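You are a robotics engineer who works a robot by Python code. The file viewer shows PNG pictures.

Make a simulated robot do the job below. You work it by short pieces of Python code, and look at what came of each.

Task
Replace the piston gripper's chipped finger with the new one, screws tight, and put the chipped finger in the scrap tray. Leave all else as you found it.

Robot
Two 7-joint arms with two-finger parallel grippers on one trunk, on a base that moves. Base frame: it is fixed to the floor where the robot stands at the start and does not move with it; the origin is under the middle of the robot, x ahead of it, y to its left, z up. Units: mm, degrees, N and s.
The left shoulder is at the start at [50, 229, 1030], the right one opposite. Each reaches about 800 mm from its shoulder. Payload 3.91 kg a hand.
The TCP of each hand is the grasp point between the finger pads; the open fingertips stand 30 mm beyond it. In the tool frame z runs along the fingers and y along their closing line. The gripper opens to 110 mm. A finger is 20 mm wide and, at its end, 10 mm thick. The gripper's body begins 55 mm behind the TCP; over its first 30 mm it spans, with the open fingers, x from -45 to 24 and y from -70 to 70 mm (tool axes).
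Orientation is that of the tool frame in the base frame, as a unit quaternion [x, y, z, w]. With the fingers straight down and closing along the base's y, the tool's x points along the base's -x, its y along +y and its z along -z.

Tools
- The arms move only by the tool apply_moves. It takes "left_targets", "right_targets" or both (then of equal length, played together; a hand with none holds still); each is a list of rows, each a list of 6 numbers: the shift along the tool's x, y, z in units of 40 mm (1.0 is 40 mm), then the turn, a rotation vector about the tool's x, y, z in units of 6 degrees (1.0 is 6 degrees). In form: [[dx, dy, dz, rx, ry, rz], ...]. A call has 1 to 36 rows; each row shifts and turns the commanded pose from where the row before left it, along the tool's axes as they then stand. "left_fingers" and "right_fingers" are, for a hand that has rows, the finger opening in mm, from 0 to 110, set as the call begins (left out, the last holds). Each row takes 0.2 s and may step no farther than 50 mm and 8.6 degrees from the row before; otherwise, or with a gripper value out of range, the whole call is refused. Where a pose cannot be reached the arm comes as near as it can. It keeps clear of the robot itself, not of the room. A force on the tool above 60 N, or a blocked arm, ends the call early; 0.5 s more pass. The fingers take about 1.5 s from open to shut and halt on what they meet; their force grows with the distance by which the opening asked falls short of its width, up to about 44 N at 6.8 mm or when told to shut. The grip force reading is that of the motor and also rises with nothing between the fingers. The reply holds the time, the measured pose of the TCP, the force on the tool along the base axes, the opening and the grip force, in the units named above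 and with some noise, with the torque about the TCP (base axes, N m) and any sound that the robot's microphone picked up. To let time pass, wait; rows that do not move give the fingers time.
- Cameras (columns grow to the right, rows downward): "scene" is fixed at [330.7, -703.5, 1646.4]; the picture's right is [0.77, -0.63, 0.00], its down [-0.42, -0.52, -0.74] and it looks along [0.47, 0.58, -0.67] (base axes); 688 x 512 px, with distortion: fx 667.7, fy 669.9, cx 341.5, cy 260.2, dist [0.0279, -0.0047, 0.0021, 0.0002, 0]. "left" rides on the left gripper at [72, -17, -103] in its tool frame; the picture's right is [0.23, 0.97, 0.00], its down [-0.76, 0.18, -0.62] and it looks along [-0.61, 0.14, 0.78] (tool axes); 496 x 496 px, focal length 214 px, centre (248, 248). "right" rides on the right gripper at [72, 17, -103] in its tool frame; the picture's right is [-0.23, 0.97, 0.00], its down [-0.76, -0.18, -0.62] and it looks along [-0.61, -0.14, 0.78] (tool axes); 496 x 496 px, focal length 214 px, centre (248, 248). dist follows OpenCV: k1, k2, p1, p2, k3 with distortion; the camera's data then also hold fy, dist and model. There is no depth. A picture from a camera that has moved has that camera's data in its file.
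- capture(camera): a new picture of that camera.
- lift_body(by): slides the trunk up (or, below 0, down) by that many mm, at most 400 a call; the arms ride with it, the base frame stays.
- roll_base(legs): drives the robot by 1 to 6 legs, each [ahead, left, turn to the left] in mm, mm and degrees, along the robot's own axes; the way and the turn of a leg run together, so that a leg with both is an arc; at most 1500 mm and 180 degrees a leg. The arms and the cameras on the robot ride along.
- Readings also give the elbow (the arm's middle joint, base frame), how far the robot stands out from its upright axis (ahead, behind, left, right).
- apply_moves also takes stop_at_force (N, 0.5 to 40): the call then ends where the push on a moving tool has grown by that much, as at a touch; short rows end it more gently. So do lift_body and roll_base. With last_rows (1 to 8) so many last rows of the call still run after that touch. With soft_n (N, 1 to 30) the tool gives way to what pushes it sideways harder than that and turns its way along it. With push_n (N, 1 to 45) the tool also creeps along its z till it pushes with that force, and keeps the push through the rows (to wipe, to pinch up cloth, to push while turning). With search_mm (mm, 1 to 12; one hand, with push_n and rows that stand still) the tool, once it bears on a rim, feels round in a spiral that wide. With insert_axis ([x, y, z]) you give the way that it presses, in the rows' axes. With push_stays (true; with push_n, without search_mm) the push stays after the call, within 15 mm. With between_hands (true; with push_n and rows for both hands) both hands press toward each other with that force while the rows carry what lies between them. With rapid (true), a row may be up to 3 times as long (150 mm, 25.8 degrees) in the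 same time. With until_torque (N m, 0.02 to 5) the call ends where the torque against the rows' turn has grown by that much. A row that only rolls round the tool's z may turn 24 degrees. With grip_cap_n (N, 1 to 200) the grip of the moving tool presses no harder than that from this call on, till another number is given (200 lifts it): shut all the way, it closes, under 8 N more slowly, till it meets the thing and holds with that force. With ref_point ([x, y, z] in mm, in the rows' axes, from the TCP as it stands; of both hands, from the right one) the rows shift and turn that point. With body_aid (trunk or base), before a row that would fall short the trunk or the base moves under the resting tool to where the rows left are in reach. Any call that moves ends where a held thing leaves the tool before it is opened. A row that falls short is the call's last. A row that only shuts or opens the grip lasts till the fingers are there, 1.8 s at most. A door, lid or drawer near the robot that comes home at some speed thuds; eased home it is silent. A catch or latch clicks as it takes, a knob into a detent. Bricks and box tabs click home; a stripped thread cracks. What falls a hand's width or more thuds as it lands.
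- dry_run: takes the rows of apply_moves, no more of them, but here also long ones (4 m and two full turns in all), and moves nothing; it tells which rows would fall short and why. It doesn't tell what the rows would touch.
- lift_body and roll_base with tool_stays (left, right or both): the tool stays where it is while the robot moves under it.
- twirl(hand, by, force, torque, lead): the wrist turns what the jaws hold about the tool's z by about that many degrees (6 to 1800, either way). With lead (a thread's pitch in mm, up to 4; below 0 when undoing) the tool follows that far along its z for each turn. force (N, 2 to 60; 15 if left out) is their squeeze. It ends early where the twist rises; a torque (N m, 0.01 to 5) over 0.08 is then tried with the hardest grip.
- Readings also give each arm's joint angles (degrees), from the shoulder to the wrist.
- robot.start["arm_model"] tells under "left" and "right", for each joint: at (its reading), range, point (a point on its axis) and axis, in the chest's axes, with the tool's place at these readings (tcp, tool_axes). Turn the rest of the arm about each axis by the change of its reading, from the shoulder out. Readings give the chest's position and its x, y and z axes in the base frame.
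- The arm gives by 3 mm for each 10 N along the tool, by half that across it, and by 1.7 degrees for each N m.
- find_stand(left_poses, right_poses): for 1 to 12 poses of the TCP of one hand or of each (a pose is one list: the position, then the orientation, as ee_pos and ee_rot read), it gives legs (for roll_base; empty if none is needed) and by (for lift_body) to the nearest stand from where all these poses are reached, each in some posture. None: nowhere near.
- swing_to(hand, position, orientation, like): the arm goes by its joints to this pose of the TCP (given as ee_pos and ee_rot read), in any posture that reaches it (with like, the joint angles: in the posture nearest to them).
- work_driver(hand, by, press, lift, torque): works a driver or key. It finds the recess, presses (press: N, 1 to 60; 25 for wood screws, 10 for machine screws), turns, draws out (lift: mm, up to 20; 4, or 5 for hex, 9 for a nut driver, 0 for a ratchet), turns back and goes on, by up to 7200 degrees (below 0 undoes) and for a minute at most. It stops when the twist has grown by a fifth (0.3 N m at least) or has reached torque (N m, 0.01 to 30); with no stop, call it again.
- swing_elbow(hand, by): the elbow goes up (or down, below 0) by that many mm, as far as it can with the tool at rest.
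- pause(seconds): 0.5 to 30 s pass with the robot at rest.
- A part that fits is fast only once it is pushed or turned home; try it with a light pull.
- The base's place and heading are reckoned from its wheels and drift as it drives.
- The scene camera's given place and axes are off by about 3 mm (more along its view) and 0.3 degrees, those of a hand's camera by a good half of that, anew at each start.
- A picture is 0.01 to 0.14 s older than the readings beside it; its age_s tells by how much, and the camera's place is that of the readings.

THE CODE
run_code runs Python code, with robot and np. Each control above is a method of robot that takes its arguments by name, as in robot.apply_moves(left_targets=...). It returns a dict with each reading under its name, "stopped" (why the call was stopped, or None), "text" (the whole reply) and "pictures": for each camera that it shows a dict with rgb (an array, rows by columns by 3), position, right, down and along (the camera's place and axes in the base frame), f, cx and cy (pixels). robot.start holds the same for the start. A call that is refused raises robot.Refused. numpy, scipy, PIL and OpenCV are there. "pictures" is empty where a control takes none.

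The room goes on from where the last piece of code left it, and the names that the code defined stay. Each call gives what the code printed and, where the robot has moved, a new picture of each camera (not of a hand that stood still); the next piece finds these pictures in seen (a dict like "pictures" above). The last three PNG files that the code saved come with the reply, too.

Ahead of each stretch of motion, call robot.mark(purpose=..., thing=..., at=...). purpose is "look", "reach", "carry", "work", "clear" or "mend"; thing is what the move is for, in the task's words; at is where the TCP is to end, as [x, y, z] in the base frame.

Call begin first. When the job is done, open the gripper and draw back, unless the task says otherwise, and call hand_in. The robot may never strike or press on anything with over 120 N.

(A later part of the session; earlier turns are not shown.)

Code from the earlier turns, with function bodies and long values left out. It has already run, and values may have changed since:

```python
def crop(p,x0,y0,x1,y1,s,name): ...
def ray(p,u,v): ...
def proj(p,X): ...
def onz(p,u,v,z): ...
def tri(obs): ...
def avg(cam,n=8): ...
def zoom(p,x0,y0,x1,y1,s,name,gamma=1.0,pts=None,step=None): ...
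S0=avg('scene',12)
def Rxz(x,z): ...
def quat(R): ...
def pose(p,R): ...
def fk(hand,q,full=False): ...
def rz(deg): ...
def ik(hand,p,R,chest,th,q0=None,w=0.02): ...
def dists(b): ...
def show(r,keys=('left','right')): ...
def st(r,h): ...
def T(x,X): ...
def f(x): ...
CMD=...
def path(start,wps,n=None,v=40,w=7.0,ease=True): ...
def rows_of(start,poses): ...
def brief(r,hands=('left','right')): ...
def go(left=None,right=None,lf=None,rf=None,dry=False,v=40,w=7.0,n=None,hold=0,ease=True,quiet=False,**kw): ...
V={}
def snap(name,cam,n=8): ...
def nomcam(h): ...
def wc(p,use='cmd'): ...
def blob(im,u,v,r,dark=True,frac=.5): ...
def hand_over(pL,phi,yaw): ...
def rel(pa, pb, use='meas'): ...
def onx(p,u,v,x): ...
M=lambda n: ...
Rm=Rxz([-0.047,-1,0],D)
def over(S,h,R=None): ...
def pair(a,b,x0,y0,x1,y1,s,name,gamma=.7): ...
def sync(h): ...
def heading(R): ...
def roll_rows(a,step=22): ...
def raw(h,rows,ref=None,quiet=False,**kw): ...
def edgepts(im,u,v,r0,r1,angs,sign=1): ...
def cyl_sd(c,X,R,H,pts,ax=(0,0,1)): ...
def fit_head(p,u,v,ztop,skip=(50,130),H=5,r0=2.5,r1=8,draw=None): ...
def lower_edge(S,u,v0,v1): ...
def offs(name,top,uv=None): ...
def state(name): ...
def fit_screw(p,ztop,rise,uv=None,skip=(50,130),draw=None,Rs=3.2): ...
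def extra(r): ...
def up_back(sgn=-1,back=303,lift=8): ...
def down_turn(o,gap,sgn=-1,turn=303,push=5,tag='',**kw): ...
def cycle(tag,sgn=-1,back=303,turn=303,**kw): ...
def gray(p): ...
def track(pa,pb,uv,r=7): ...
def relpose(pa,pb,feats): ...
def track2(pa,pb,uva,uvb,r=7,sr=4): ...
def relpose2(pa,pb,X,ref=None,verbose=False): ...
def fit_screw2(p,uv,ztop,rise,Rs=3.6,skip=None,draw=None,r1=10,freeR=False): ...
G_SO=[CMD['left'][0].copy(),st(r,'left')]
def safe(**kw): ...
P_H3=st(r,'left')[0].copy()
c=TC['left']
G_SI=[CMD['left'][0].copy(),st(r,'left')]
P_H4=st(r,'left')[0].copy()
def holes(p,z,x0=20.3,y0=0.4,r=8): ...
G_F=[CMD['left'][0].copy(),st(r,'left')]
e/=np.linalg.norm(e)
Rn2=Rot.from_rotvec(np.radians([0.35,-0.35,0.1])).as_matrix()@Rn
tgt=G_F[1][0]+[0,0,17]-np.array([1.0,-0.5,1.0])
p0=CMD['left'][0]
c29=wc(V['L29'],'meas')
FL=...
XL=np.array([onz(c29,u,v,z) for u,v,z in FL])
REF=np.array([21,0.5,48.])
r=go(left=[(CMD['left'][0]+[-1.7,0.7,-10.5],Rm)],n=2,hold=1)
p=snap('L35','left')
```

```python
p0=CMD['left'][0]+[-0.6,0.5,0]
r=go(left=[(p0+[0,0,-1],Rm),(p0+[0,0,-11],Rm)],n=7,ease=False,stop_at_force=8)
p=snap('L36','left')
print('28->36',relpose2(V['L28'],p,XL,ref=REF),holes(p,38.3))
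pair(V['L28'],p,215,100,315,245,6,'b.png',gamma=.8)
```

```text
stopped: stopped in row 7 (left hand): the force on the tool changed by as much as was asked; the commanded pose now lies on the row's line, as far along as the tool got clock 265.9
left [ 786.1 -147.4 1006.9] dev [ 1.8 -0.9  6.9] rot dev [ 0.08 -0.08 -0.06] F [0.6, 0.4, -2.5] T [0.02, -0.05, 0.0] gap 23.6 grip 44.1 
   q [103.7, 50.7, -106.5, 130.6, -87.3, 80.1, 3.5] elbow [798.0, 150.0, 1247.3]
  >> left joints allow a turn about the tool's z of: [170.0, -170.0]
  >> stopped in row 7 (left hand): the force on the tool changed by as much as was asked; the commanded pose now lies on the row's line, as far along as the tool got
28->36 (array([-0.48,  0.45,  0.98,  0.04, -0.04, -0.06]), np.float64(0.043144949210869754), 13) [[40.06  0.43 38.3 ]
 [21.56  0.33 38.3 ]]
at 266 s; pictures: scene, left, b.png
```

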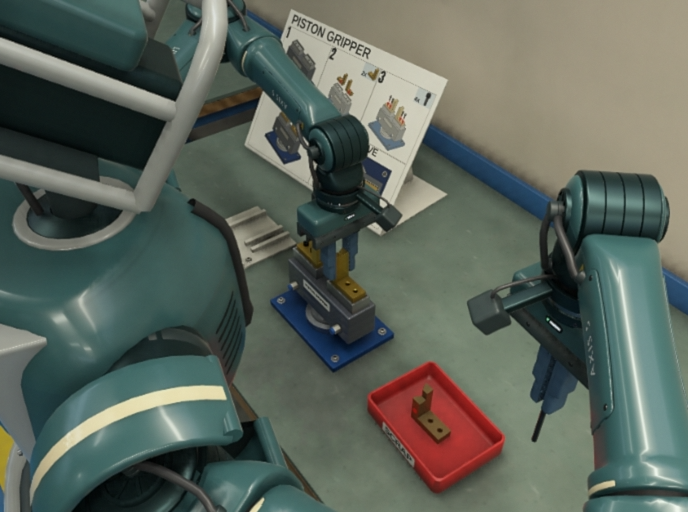

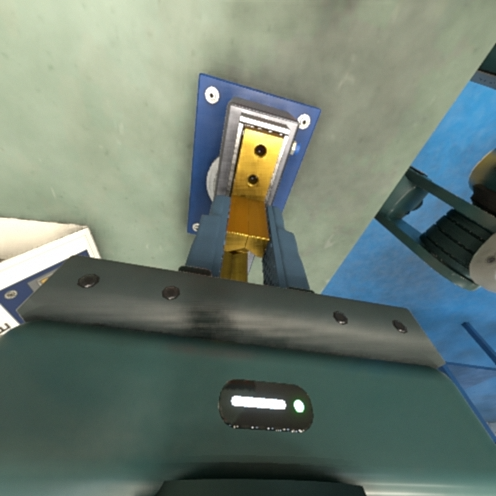

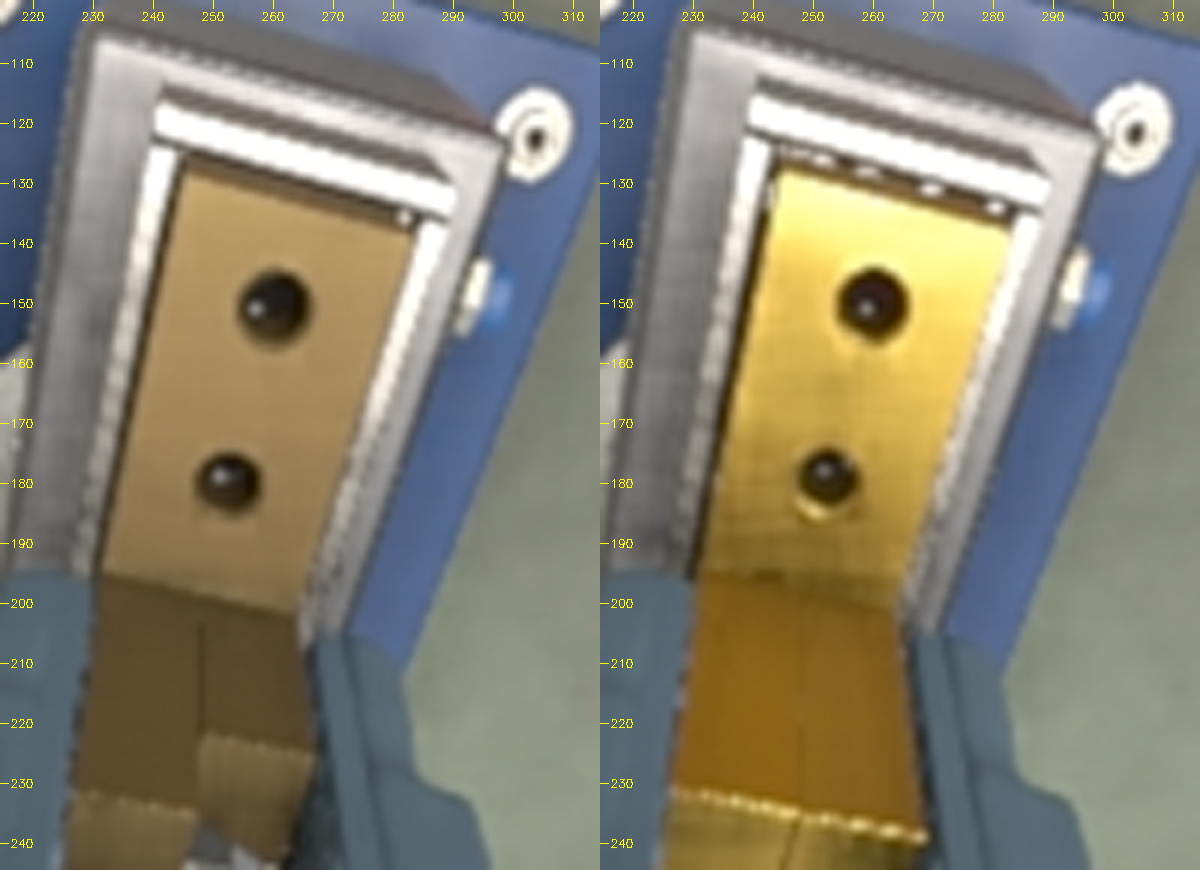

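```python
r=go(left=[(CMD['left'][0]+[0.1,-0.1,-1.2],Rm)],n=1,hold=1)
robot.mark(purpose='clear',thing="new finger",at=[787,-148,1060])
r=go(left=[(CMD['left'][0],Rm)],n=1,lf=36)
p=snap('L37','left');print('28->37',relpose2(V['L28'],p,XL,ref=REF),holes(p,38.3))
pair(V['L28'],p,215,100,315,245,6,'b.png',gamma=.8)
S10=avg('scene',12);pair(S0,S10,315,255,380,315,9,'a.png',gamma=.8)
```

```text
stopped: None clock 266.3
left [ 786.1 -147.8 1006.9] dev [-0.1 -0.3  1.2] rot dev [ 0.08 -0.08 -0.06] F [2.2, 1.5, 0.0] T [0.1, -0.05, -0.04] gap 23.6 grip 43.8 
   q [103.7, 50.7, -106.4, 130.5, -87.2, 80.1, 3.5] elbow [797.4, 147.0, 1245.7]
  >> left joints allow a turn about the tool's z of: [170.0, -170.0]
stopped: None clock 266.9
left [ 785.6 -148.5 1005.2] dev [-0.6 -1.  -0.5] rot dev [ 0.    0.   -0.06] F [-0.3, -0.5, 0.1] T [0.01, -0.03, -0.01] gap 35.4 grip 0.0 
   q [103.5, 50.5, -106.5, 130.5, -87.4, 79.9, 3.6] elbow [797.2, 147.1, 1245.8]
  >> left joints allow a turn about the tool's z of: [170.0, -170.0]
28->37 (array([-1.31, -0.94, -0.04, -0.03, -0.04, -0.08]), np.float64(0.08303944215630565), 11) [[38.83 -0.22 38.3 ]
 [20.23 -0.43 38.3 ]]
at 267 s; pictures: scene, left, b.png, a.png
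```

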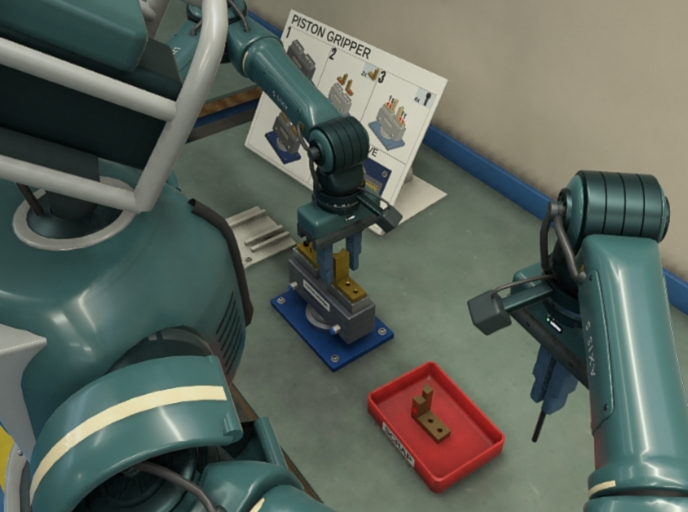

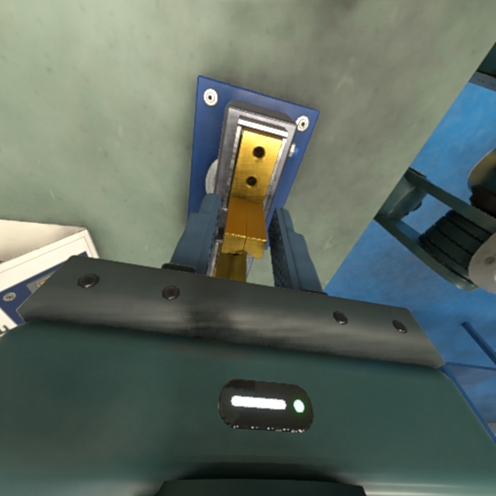

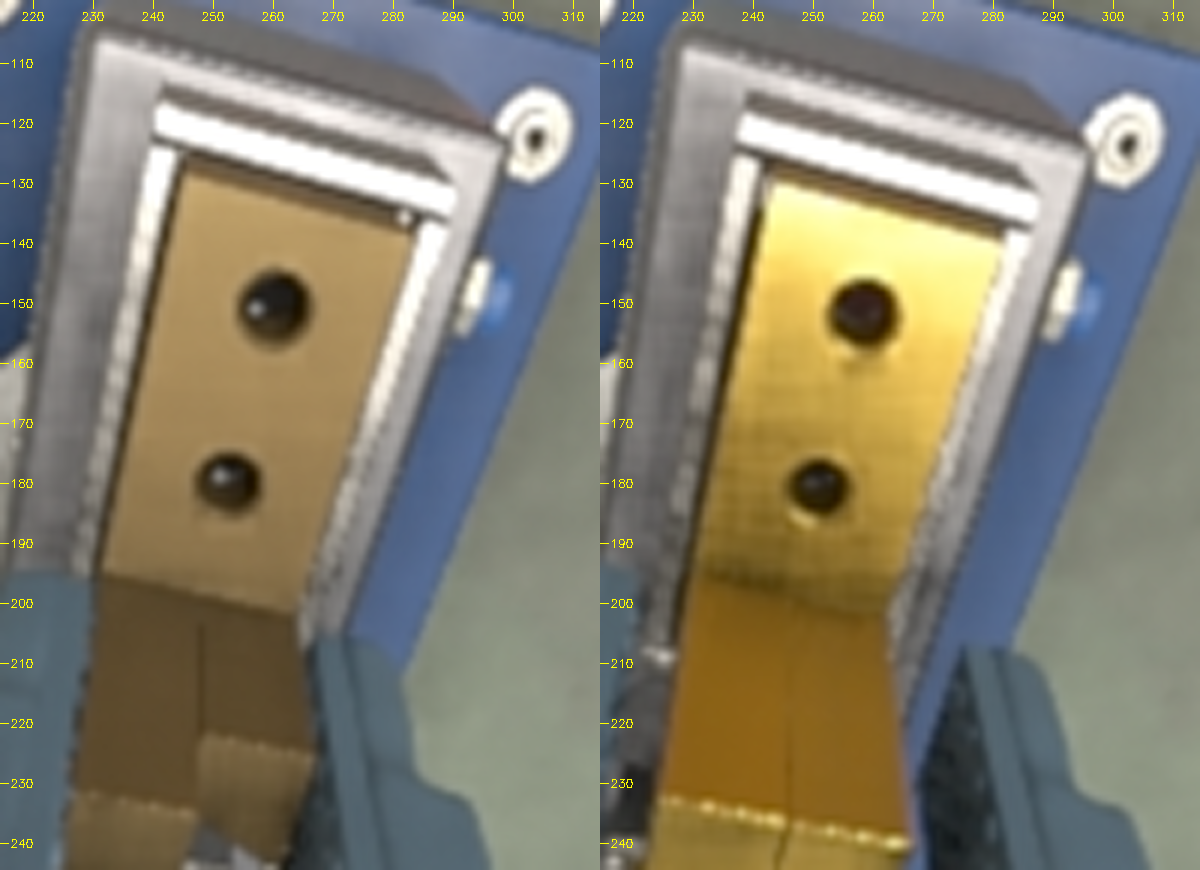

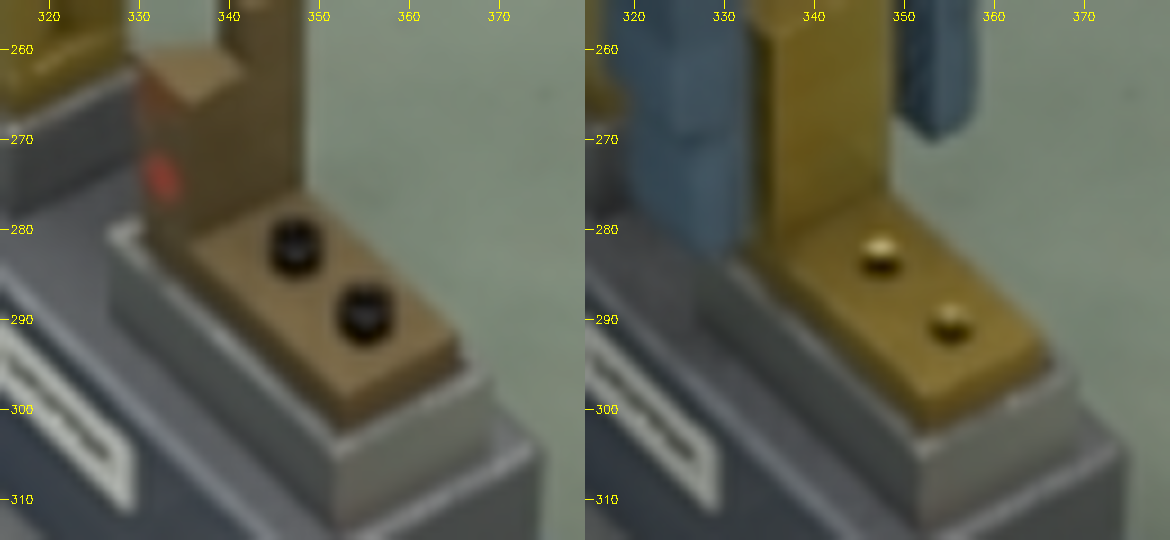

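```python
robot.mark(purpose='reach',thing="screw in the holder",at=P_H4.tolist())
p0=CMD['left'][0]
r=safe(left=[(p0+[0,0,52],Rm),([788,-50,1065],Rm),([783,90,1020],Rm),(P_H4+[3,-4,35],Rm),(P_H4+[0,0,16],Rm)],hold=1,lf=30)
p=snap('L38','left');zoom(p,205,150,295,240,10,'a.png',gamma=.8)
c25=wc(V['L25'],'meas')
XH=np.array([onz(c25,u,v,z) for u,v,z in [(288,44,863.7),(269,117,863.7),(254,174,870),(196,212,855),(176,190,863),(178,80,863),(65,199,853),(42,157,863),(179,20,863)]])
REFS=np.array([-1,0.4,27.])
print(relpose2(V['L25'],p,XH,ref=REFS))
print(fit_screw2(V['L25'],proj(c,[-1,.4,27])[0],24,3,freeR=True,r1=12))
print(fit_screw2(p,proj(c,[-1,.4,43])[0],40,3,freeR=True,r1=11))
```

```text
13 rows every row is in reach
stopped: None clock 269.9
left [738.9 181.1 914.8] dev [ 3.7 -1.2  0.9] rot dev [-0.16  0.   -0.23] F [0.0, 0.1, -0.5] T [0.04, 0.02, -0.01] gap 29.6 grip 0.1 
   q [99.6, 124.1, -116.2, 130.1, -106.0, 79.7, -66.3] elbow [467.3, 296.9, 1164.3]
  >> left joints allow a turn about the tool's z of: [110.0, -250.0]
(array([ 3.74, -1.37, 17.03,  0.58,  0.07, -0.09]), np.float64(0.15460007722707303), 8)
(array([-1.17,  0.1 ,  4.59,  4.58]), np.float64(0.14735373359542336))
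(array([-1.92,  3.46,  4.59,  4.55]), np.float64(0.15667088214223668))
at 270 s; pictures: scene, left, a.png
```

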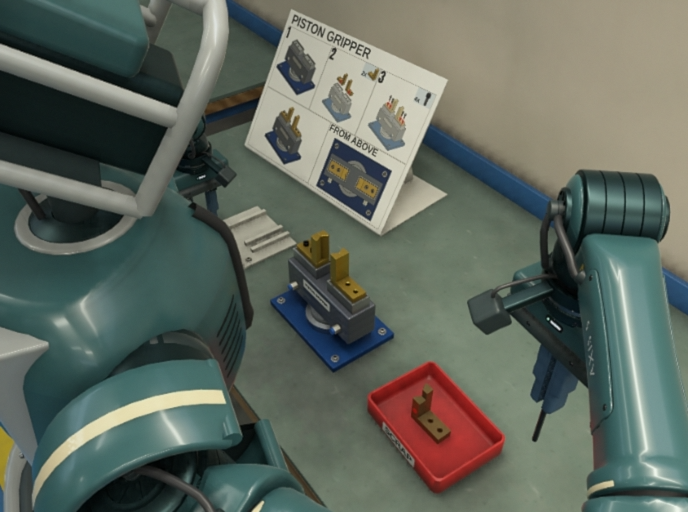

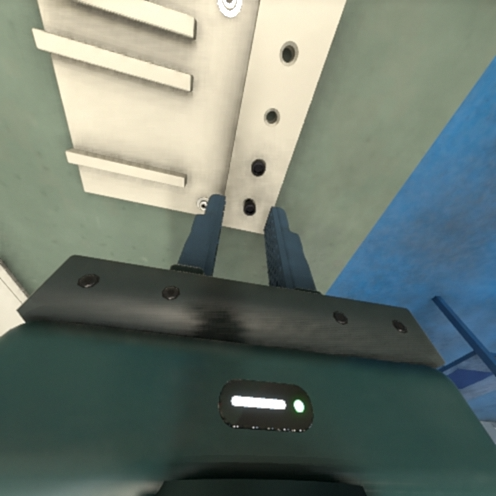

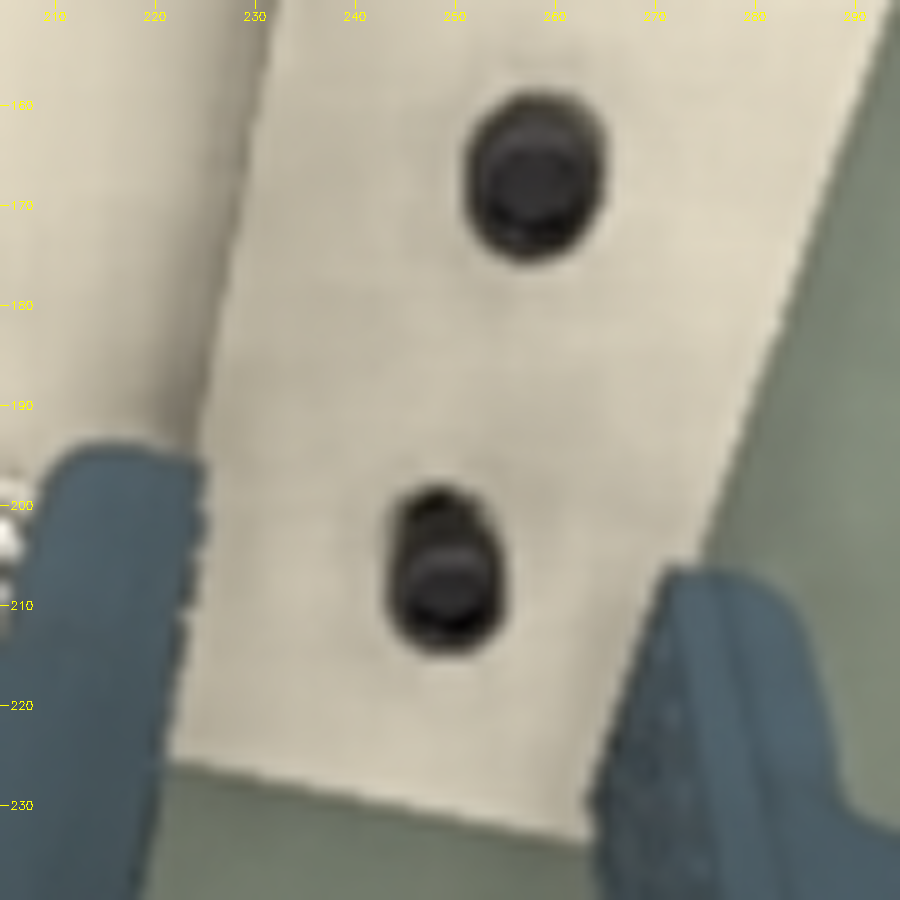

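```python
def grab_screw(dxy,dz,name,rise=3):
    p0=CMD['left'][0]+Rm@[dxy[0],dxy[1],0]
    r=go(left=[(p0+[0,0,-dz*.4],Rm),(p0+[0,0,-dz],Rm)],n=3,hold=1,lf=18)
    p=snap(name,'left');x,e_=fit_screw2(p,proj(c,[-1,.4,27])[0],24,rise,freeR=True,r1=12,draw='a.png');print(x,e_)
    assert abs(x[1]-.4)<3 and abs(x[0]+1.2)<3 and abs(r['left_force'][2])<3
    if abs(x[1]-.4)>.6 or abs(x[0]+1.2)>1.2:
        go(left=[(CMD['left'][0]+Rm@[x[0]+1.2,x[1]-.4,0],Rm)],n=1,quiet=True)
    return go(left=[(CMD['left'][0],Rm)],n=1,lf=0,grip_cap_n=25)
r=grab_screw((-1.2,2.7),16.8,'L39')
p=snap('L40','left');print(relpose2(V['L24'],p,XH,ref=REFS));pair(V['L24'],p,225,190,270,235,12,'b.png',gamma=.7)
```

```text
stopped: None clock 270.8
left [735.4 185.1 897.2] dev [2.84 1.47 0.1 ] rot dev [-0.16  0.   -0.23] F [0.6, 0.7, -0.7] T [0.0, 0.0, -0.01] gap 17.4 grip 0.0 
   q [98.6, 123.8, -119.4, 129.0, -108.1, 76.1, -66.3] elbow [467.0, 295.7, 1165.0]
  >> left joints allow a turn about the tool's z of: [110.0, -250.0]
[-0.95 -0.02  4.61  4.44] 0.11114379474432212
stopped: None clock 271.8
left [735.4 185.2 897.3] dev [2.84 1.57 0.2 ] rot dev [ 0.    0.   -0.23] F [0.5, -0.1, -0.2] T [0.01, 0.0, -0.04] gap 8.6 grip 26.9 
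   q [98.6, 123.8, -119.4, 129.0, -108.1, 76.1, -66.3] elbow [467.0, 295.7, 1165.0]
  >> left joints allow a turn about the tool's z of: [110.0, -250.0]
(array([-0.16,  0.84, -0.92, -0.18,  0.03,  0.06]), np.float64(0.03451256464792607), 7)
at 272 s; pictures: scene, left, a.png, b.png
```

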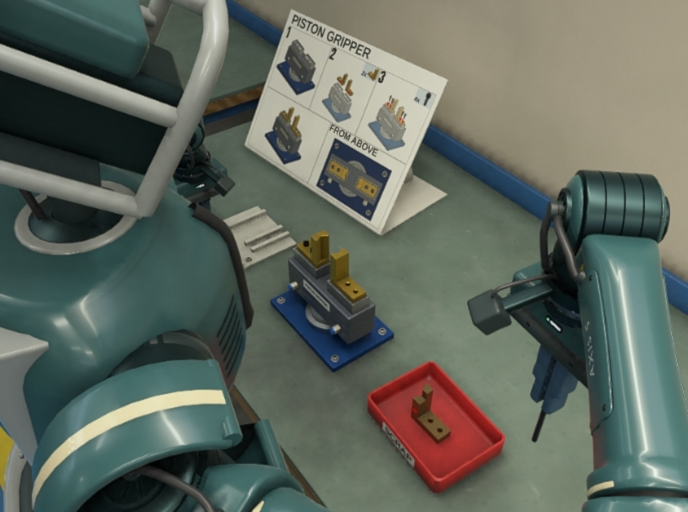

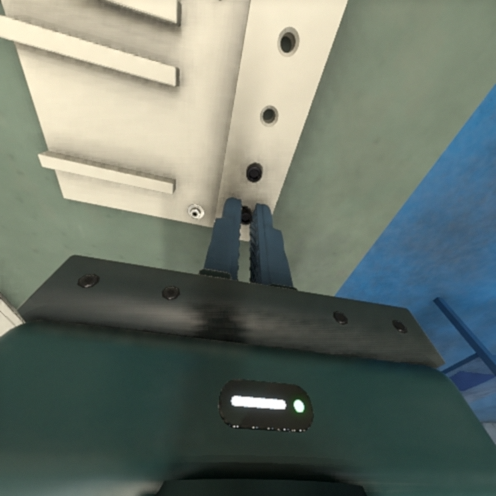

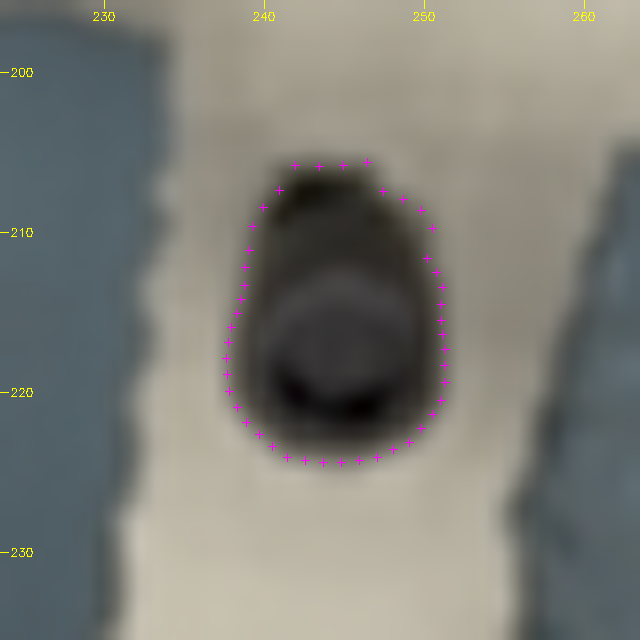

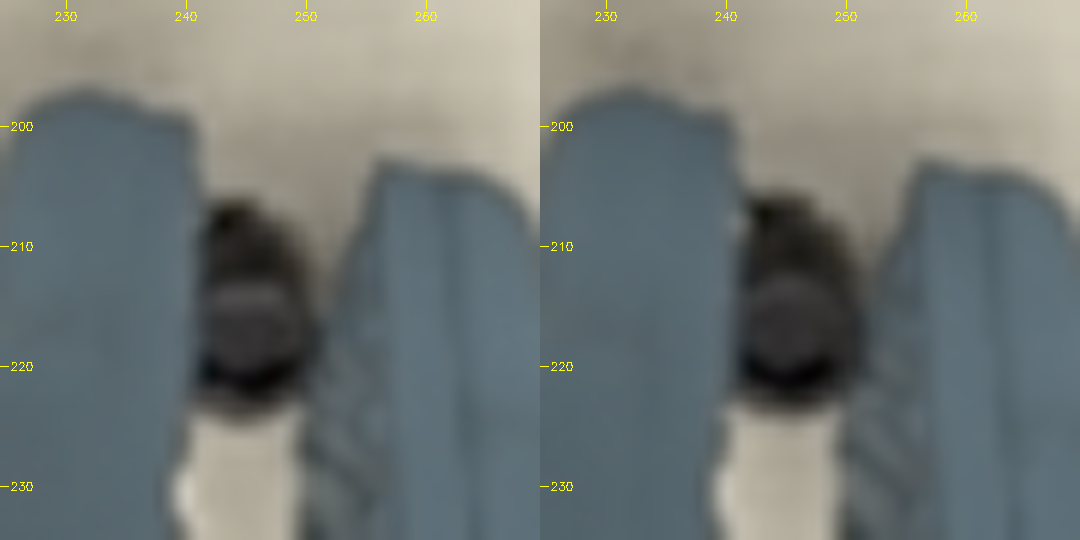

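```python
robot.mark(purpose='carry',thing="screw for the inner hole",at=G_SI[1][0].tolist())
p0=CMD['left'][0]
r=go(left=[(p0+[0,0,20],Rm)],n=3,ease=False,quiet=True)
r=safe(left=[(p0+[3,-3,42],Rm),([783,90,1030],Rm),([788,-45,1076],Rm),([787,-171,1074],Rm),([786.5,-171.5,1048],Rm)],hold=1)
p=snap('L41','left');zoom(p,205,150,295,240,10,'a.png',gamma=.8)
XJ=np.array([onz(c29,u,v,z) for u,v,z in FL if (u,v) not in ((243,112),(287,126))])
print('19->41',relpose2(V['L19'],p,XJ,ref=REFS));print('19->21',relpose2(V['L19'],V['L21'],XJ,ref=REFS))
```

```text
13 rows every row is in reach
stopped: None clock 276.0
left [ 787.1 -170.8 1046. ] dev [ 0.6  0.7 -2. ] rot dev [ 0.    0.   -0.23] F [-1.3, -0.3, -0.6] T [0.02, 0.0, 0.01] gap 8.6 grip 27.0 
   q [104.4, 46.4, -98.2, 127.2, -80.6, 85.9, 4.8] elbow [808.6, 127.6, 1255.3]
  >> left joints allow a turn about the tool's z of: [170.0, -170.0]
19->41 (array([ 1.29,  0.29,  0.26, -0.03, -0.08,  0.01]), np.float64(0.04813750282056617), 10)
19->21 (array([ -0.14,   2.82, -42.2 ,  -0.18,  -0.02,  -0.02]), np.float64(0.05119162200239913), 7)
at 276 s; pictures: scene, left, a.png
```

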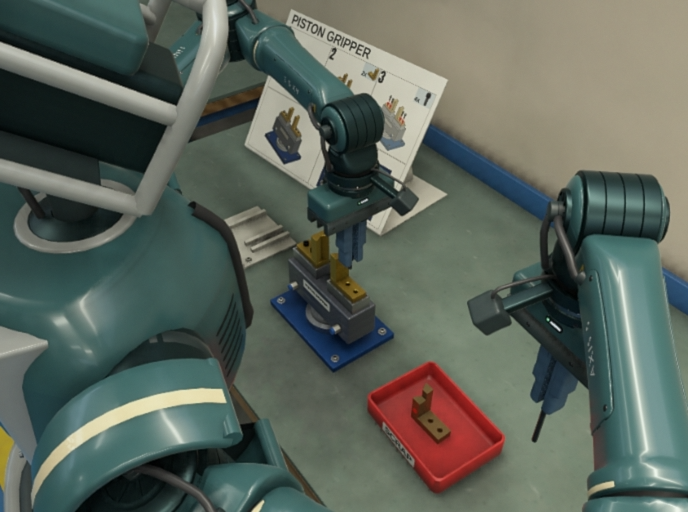

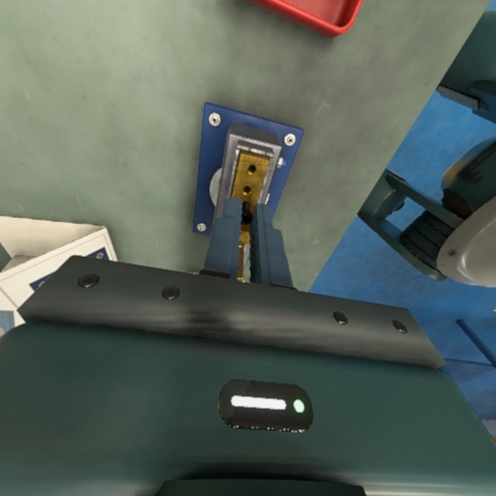

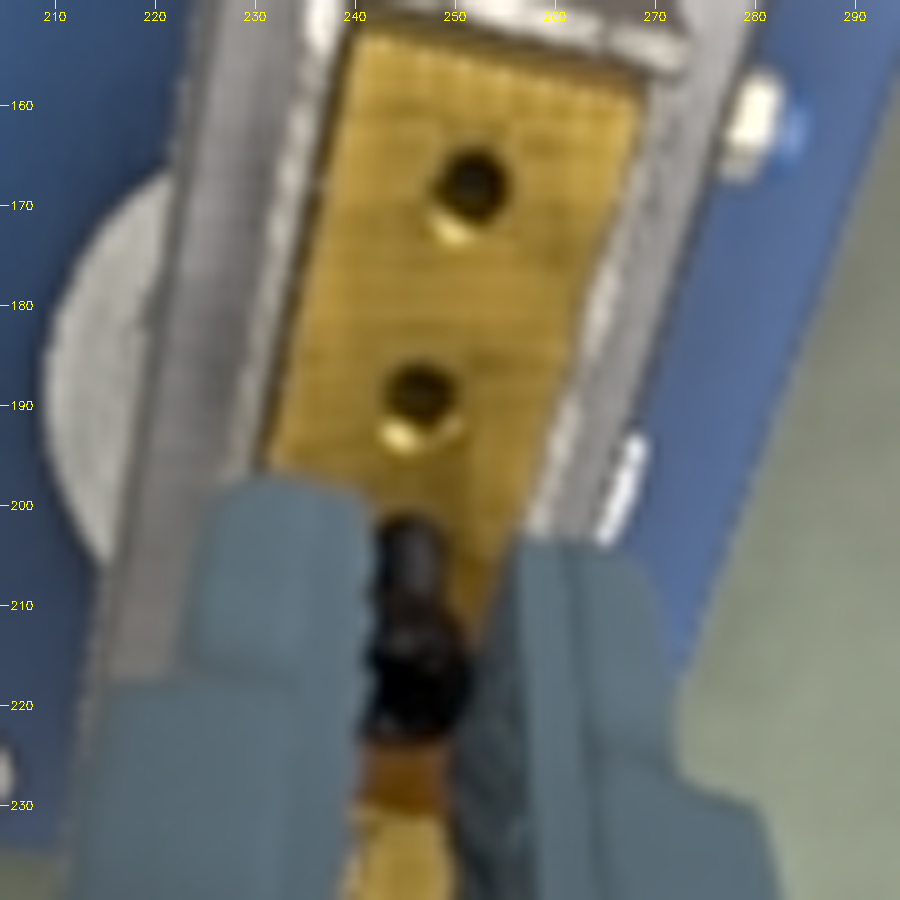

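```python
print(onz(c,246.5,190.2,78.5),onz(c,251.6,168.8,78.5),'tip',onz(c,245.6,203.9,45.2))
r=go(left=[(CMD['left'][0]+[-1.2,2.6,-10],Rm),(CMD['left'][0]+[-1.2,2.6,-27],Rm)],v=12,hold=1)
p=snap('L42','left');zoom(p,215,160,285,230,12,'a.png',gamma=.8)
print('21->42',relpose2(V['L21'],p,XJ,ref=REFS),'22->42',relpose2(V['L22'],p,XJ,ref=REFS))
```

```text
[-3.93  1.69 78.5 ] [15.31  1.66 78.5 ] tip [-0.58  0.43 45.2 ]
stopped: None clock 277.2
left [ 787.  -169.8 1020.2] dev [ 1.7 -0.9 -0.8] rot dev [ 0.    0.   -0.23] F [0.2, -1.3, 0.6] T [-0.02, 0.0, 0.01] gap 8.6 grip 27.6 
   q [101.4, 46.8, -100.2, 128.1, -84.9, 83.7, 5.3] elbow [810.7, 129.5, 1241.6]
  >> left joints allow a turn about the tool's z of: [170.0, -170.0]
21->42 (array([ 0.86,  0.27, 17.68,  0.16,  0.07,  0.05]), np.float64(0.059973628569593984), 10) 22->42 (array([ 0.16,  0.21, -1.73, -0.05,  0.03,  0.08]), np.float64(0.050553462152691964), 11)
at 277 s; pictures: scene, left, a.png
```

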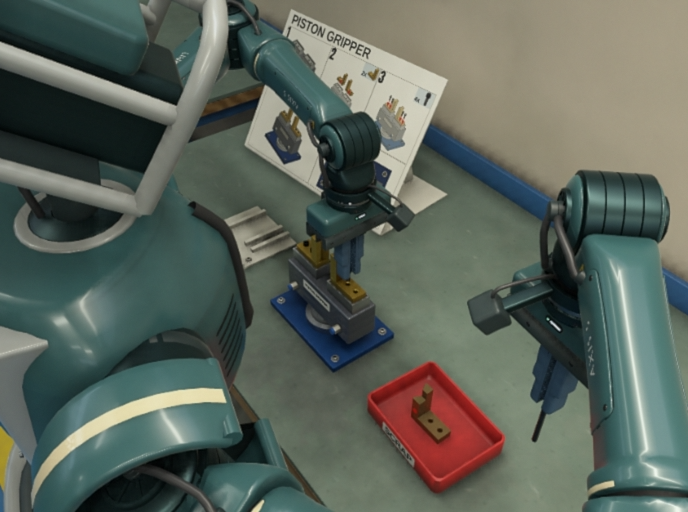

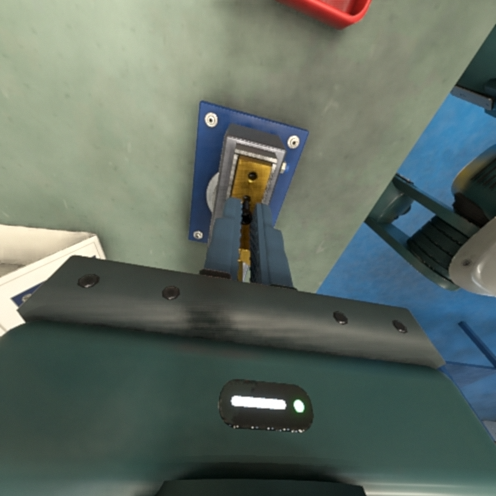

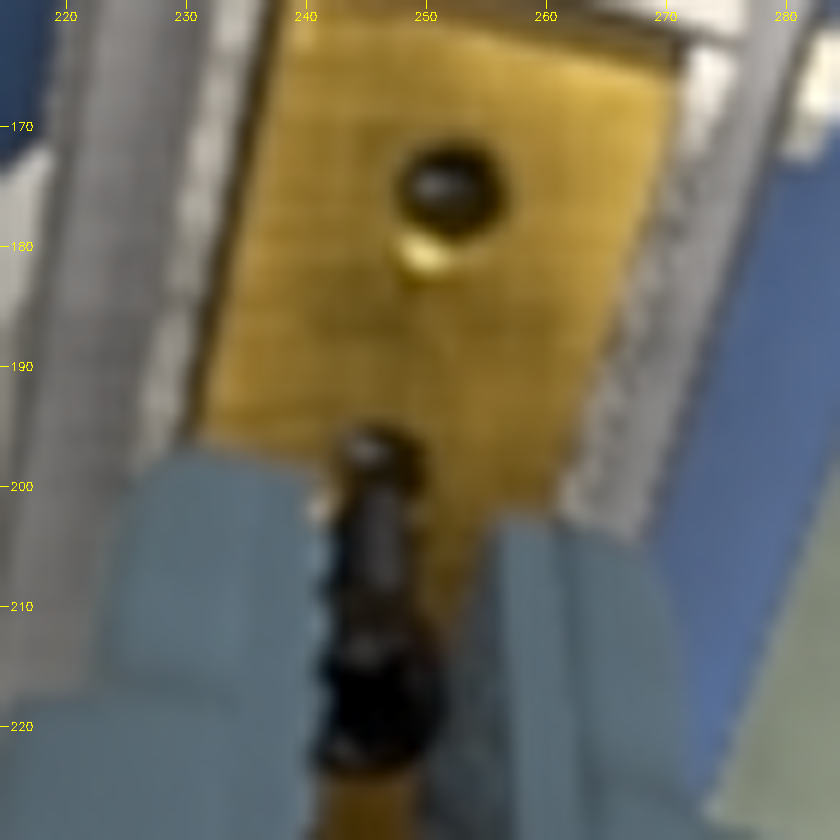

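```python
print(onz(c,245.8,199.6,53))
p0=CMD['left'][0]+[-0.3,0.2,0]
r=go(left=[(p0+[0,0,-3],Rm),(p0+[0,0,-21],Rm)],n=6,ease=False,stop_at_force=4)
p=snap('L43','left');zoom(p,215,170,285,240,12,'a.png',gamma=.8)
print('21->43',relpose2(V['L21'],p,XJ,ref=REFS))
```

```text
[-0.81  0.57 53.  ]
stopped: stopped in row 6 (left hand): the force on the tool changed by as much as was asked; the commanded pose now lies on the row's line, as far along as the tool got clock 279.1
left [ 787.1 -167.3 1001.5] dev [2.1 1.4 1.5] rot dev [-0.17 -0.16 -0.23] F [1.4, -1.5, 0.2] T [-0.04, -0.06, 0.01] gap 8.6 grip 27.6 
   q [99.1, 47.0, -101.7, 128.6, -88.5, 82.1, 5.9] elbow [811.7, 130.1, 1232.4]
  >> left joints allow a turn about the tool's z of: [170.0, -160.0]
  >> stopped in row 6 (left hand): the force on the tool changed by as much as was asked; the commanded pose now lies on the row's line, as far along as the tool got
21->43 (array([ 0.55,  1.72, -0.99,  0.07,  0.03,  0.05]), np.float64(0.10833246773101024), 11)
at 279 s; pictures: scene, left, a.png
```

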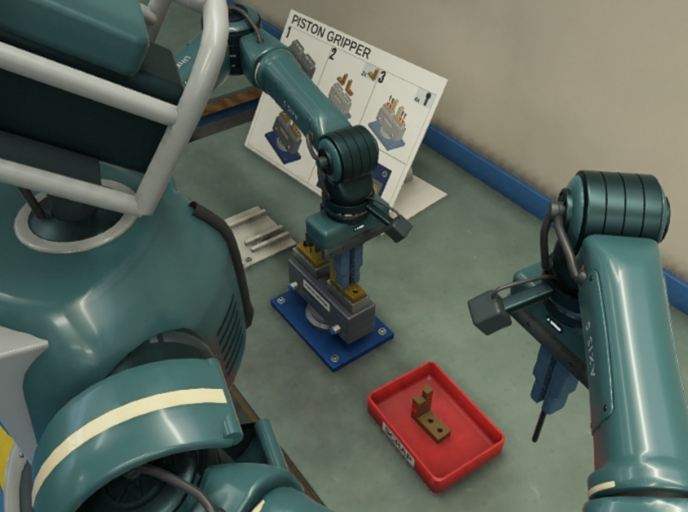

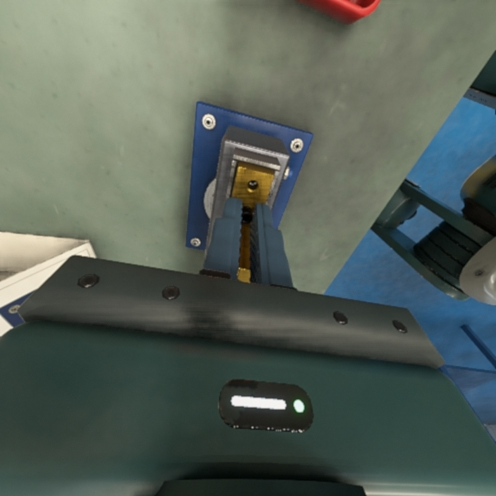

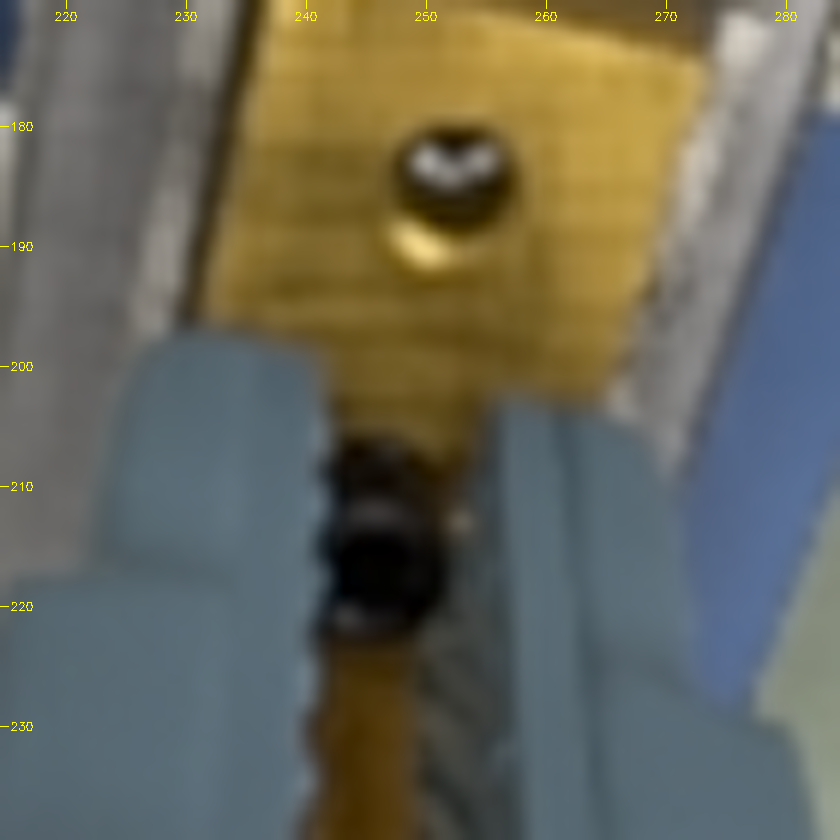

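```python
robot.mark(purpose='clear',thing="screw for the inner hole",at=[787,-171,1060])
r=go(left=[(CMD['left'][0],Rm)],n=1,lf=20,quiet=True)
p=snap('L44','left');zoom(p,215,170,285,240,12,'b.png',gamma=.8)
robot.mark(purpose='reach',thing="screw in the holder",at=P_H3.tolist())
p0=CMD['left'][0]
r=safe(left=[(p0+[0,-4,12],Rm),(p0+[0,-4,60],Rm),([788,-50,1065],Rm),([785,70,1020],Rm),(P_H3+[1,-3,35],Rm),(P_H3+[-2,0,16],Rm)],hold=1)
p=snap('L45','left');zoom(p,205,150,295,240,10,'a.png',gamma=.8)
print(relpose2(V['L18'],p,XH,ref=REFS))
print(fit_screw2(V['L18'],proj(c,[-1,.4,27])[0],24,3,freeR=True,r1=12))
print(fit_screw2(p,proj(c,[-1,.4,43])[0],40,3,freeR=True,r1=11))
```

```text
14 rows every row is in reach
stopped: None clock 283.0
left [731.1 155.4 914.8] dev [-2.1 -0.3  2.2] rot dev [ 0.08  0.08 -0.23] F [0.1, 0.4, -0.2] T [-0.01, 0.01, 0.02] gap 20.4 grip 0.2 
   q [93.8, 121.2, -114.4, 135.0, -106.7, 76.9, -58.8] elbow [481.5, 301.6, 1179.9]
  >> left joints allow a turn about the tool's z of: [110.0, -250.0]
(array([-4.66,  0.32, 17.31,  0.19,  0.13,  0.12]), np.float64(0.05622832702364633), 8)
(array([-0.71,  0.28,  4.53,  3.95]), np.float64(0.11164177932545272))
(array([ 0.87, -3.66,  5.09,  3.6 ]), np.float64(0.4733718648842))
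at 283 s; pictures: scene, left, b.png, a.png
```

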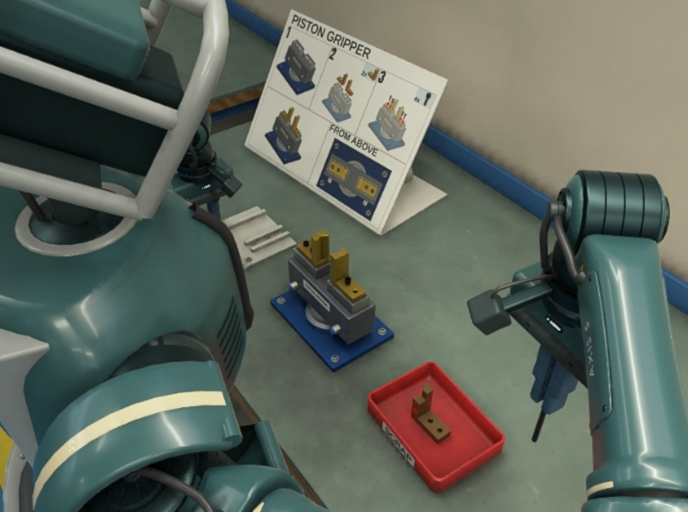

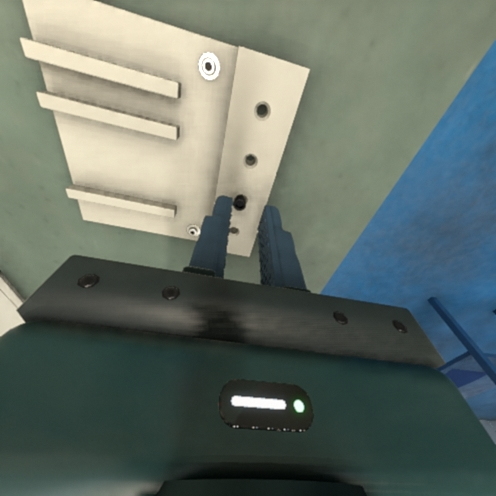

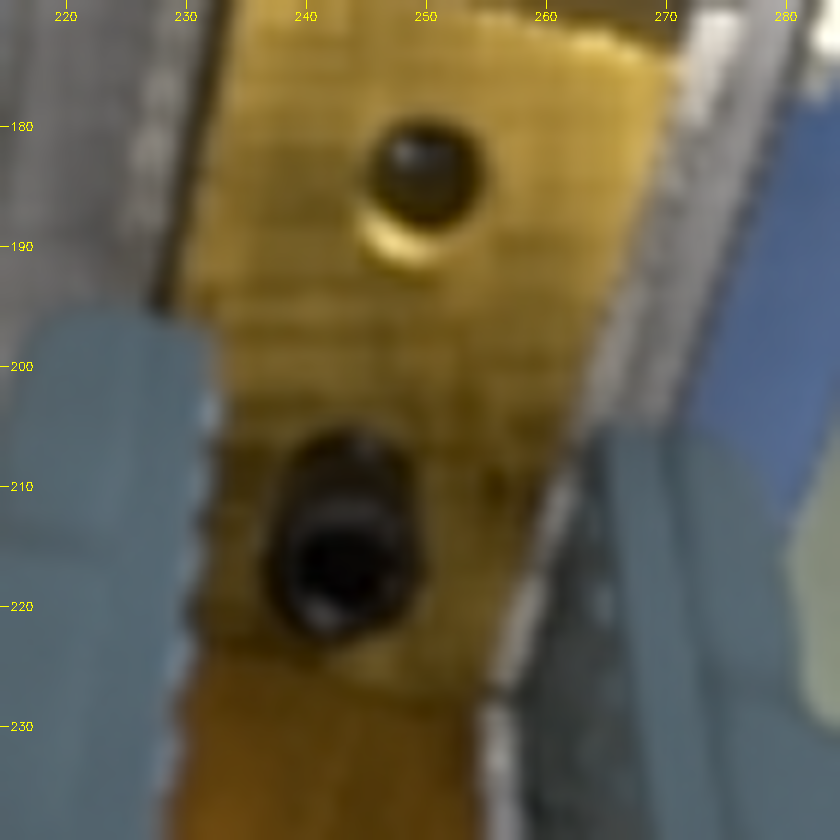

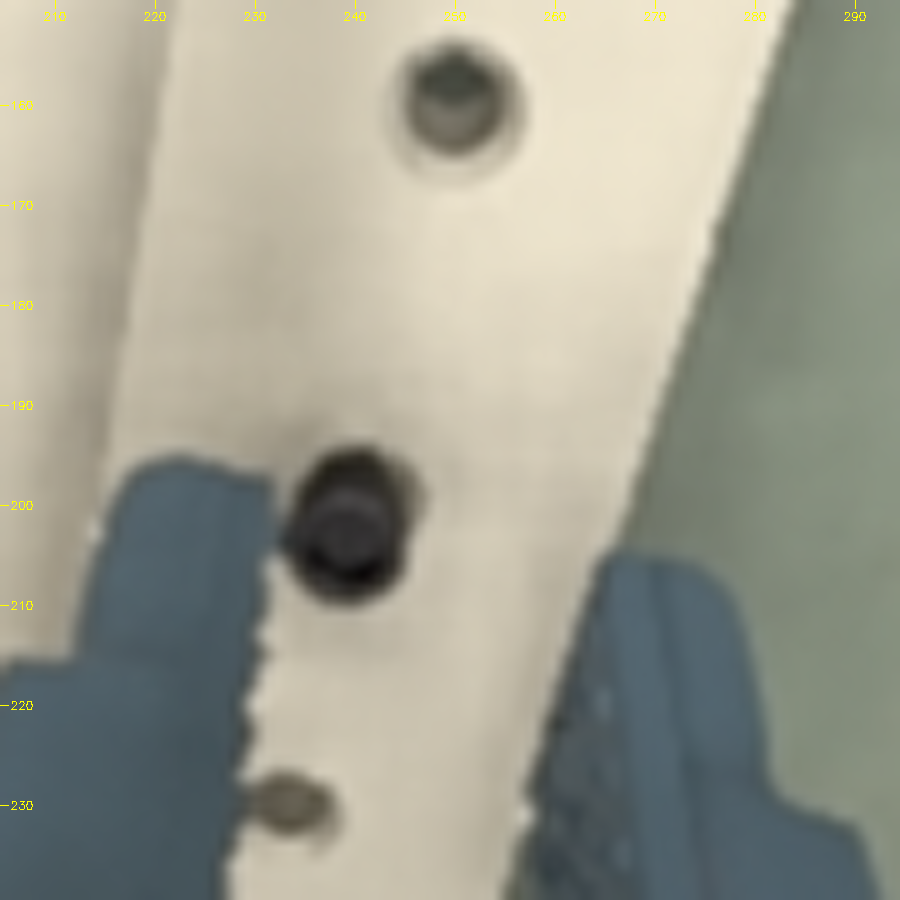

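```python
r=grab_screw((0.3,-4.6),17.6,'L46')
p=snap('L47','left');print(relpose2(V['L17'],p,XH,ref=REFS));pair(V['L17'],p,225,190,270,235,12,'b.png',gamma=.7)
```

```text
stopped: None clock 284.0
left [735.8 154.4 896.2] dev [-1.98 -0.78  1.2 ] rot dev [ 0.09  0.24 -0.06] F [0.2, 0.0, 0.0] T [-0.02, -0.03, -0.04] gap 18.5 grip 0.0 
   q [93.2, 118.4, -117.8, 132.7, -108.6, 73.2, -57.4] elbow [494.3, 301.5, 1179.4]
  >> left joints allow a turn about the tool's z of: [110.0, -250.0]
[-1.02  1.57  4.52  4.12] 0.13282541011122362
stopped: None clock 285.3
left [734.8 154.1 896.5] dev [-1.8  -0.96  1.5 ] rot dev [ 0.09  0.24 -0.06] F [-0.6, 0.2, 0.0] T [0.0, -0.02, 0.01] gap 8.4 grip 24.1 
   q [93.0, 118.8, -117.7, 133.0, -108.7, 73.2, -57.5] elbow [490.6, 300.8, 1181.5]
  >> left joints allow a turn about the tool's z of: [110.0, -250.0]
(array([-0.23,  0.24, -0.18,  0.06, -0.01, -0.03]), np.float64(0.04221347094159), 9)
at 285 s; pictures: scene, left, a.png, b.png
```

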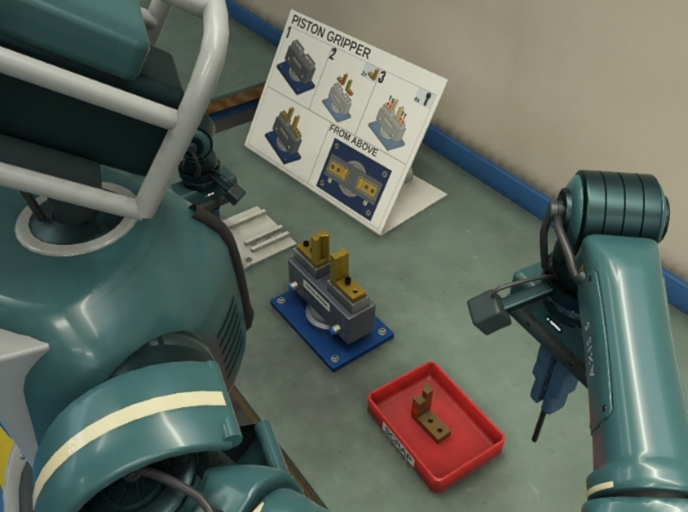

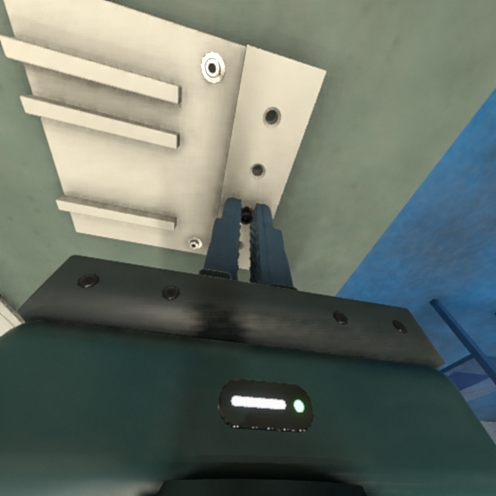

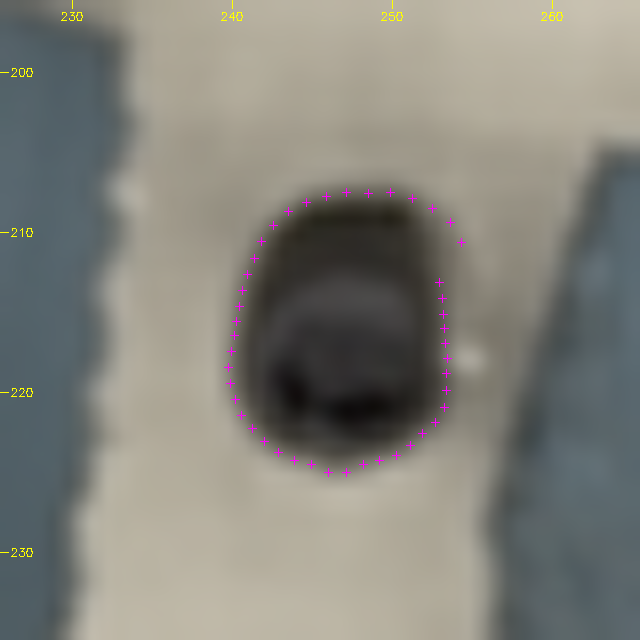

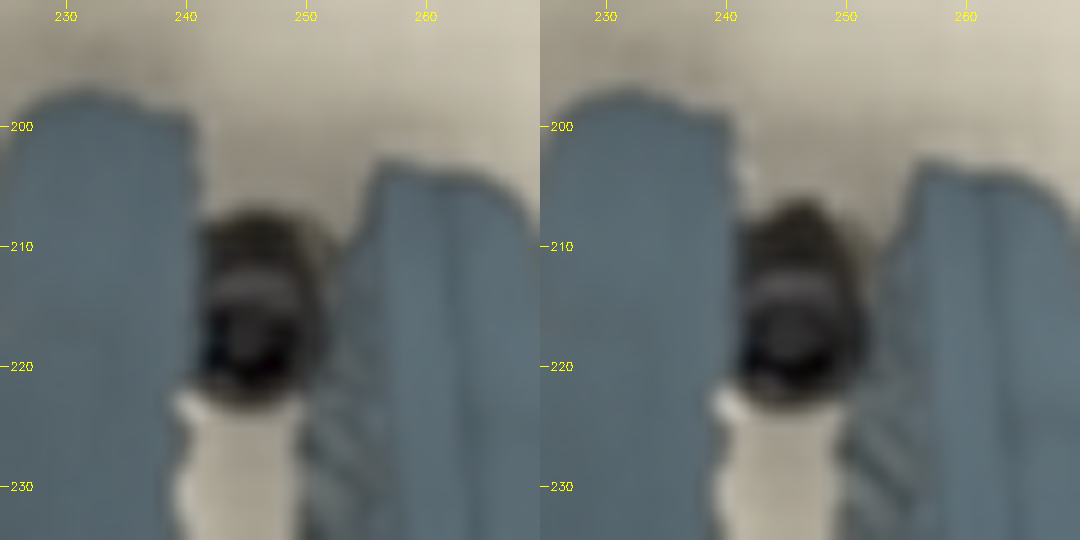

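```python
robot.mark(purpose='carry',thing="screw for the outer hole",at=G_SO[1][0].tolist())
p0=CMD['left'][0]
r=go(left=[(p0+[0,0,20],Rm)],n=3,ease=False,quiet=True)
r=safe(left=[(p0+[5,-1,40],Rm),([785,70,1030],Rm),([788,-45,1076],Rm),([787,-180,1074],Rm),([786,-187,1045],Rm),([786,-187,1023],Rm)],hold=1)
p=snap('L48','left');pair(V['L14'],p,220,170,275,235,10,'a.png',gamma=.8)
print('14->48',relpose2(V['L14'],p,XJ,ref=REFS));print('13->48',relpose2(V['L13'],p,XJ,ref=REFS))
```

```text
14 rows every row is in reach
stopped: None clock 289.6
left [ 782.  -188.6 1025.1] dev [-4.  -1.6  2.1] rot dev [ 0.09  0.24 -0.06] F [-0.7, 0.7, -0.4] T [0.01, 0.01, -0.02] gap 8.4 grip 23.8 
   q [101.7, 42.6, -100.5, 126.3, -84.4, 83.0, 7.7] elbow [819.3, 105.1, 1249.9]
  >> left joints allow a turn about the tool's z of: [180.0, -160.0]
14->48 (array([-1.68, -0.93, -0.89, -0.04, -0.09, -0.03]), np.float64(0.08795472470447407), 11)
13->48 (array([-2.23, -1.06, 22.57,  0.26,  0.11,  0.03]), np.float64(0.05598016565510022), 9)
at 290 s; pictures: scene, left, a.png
```

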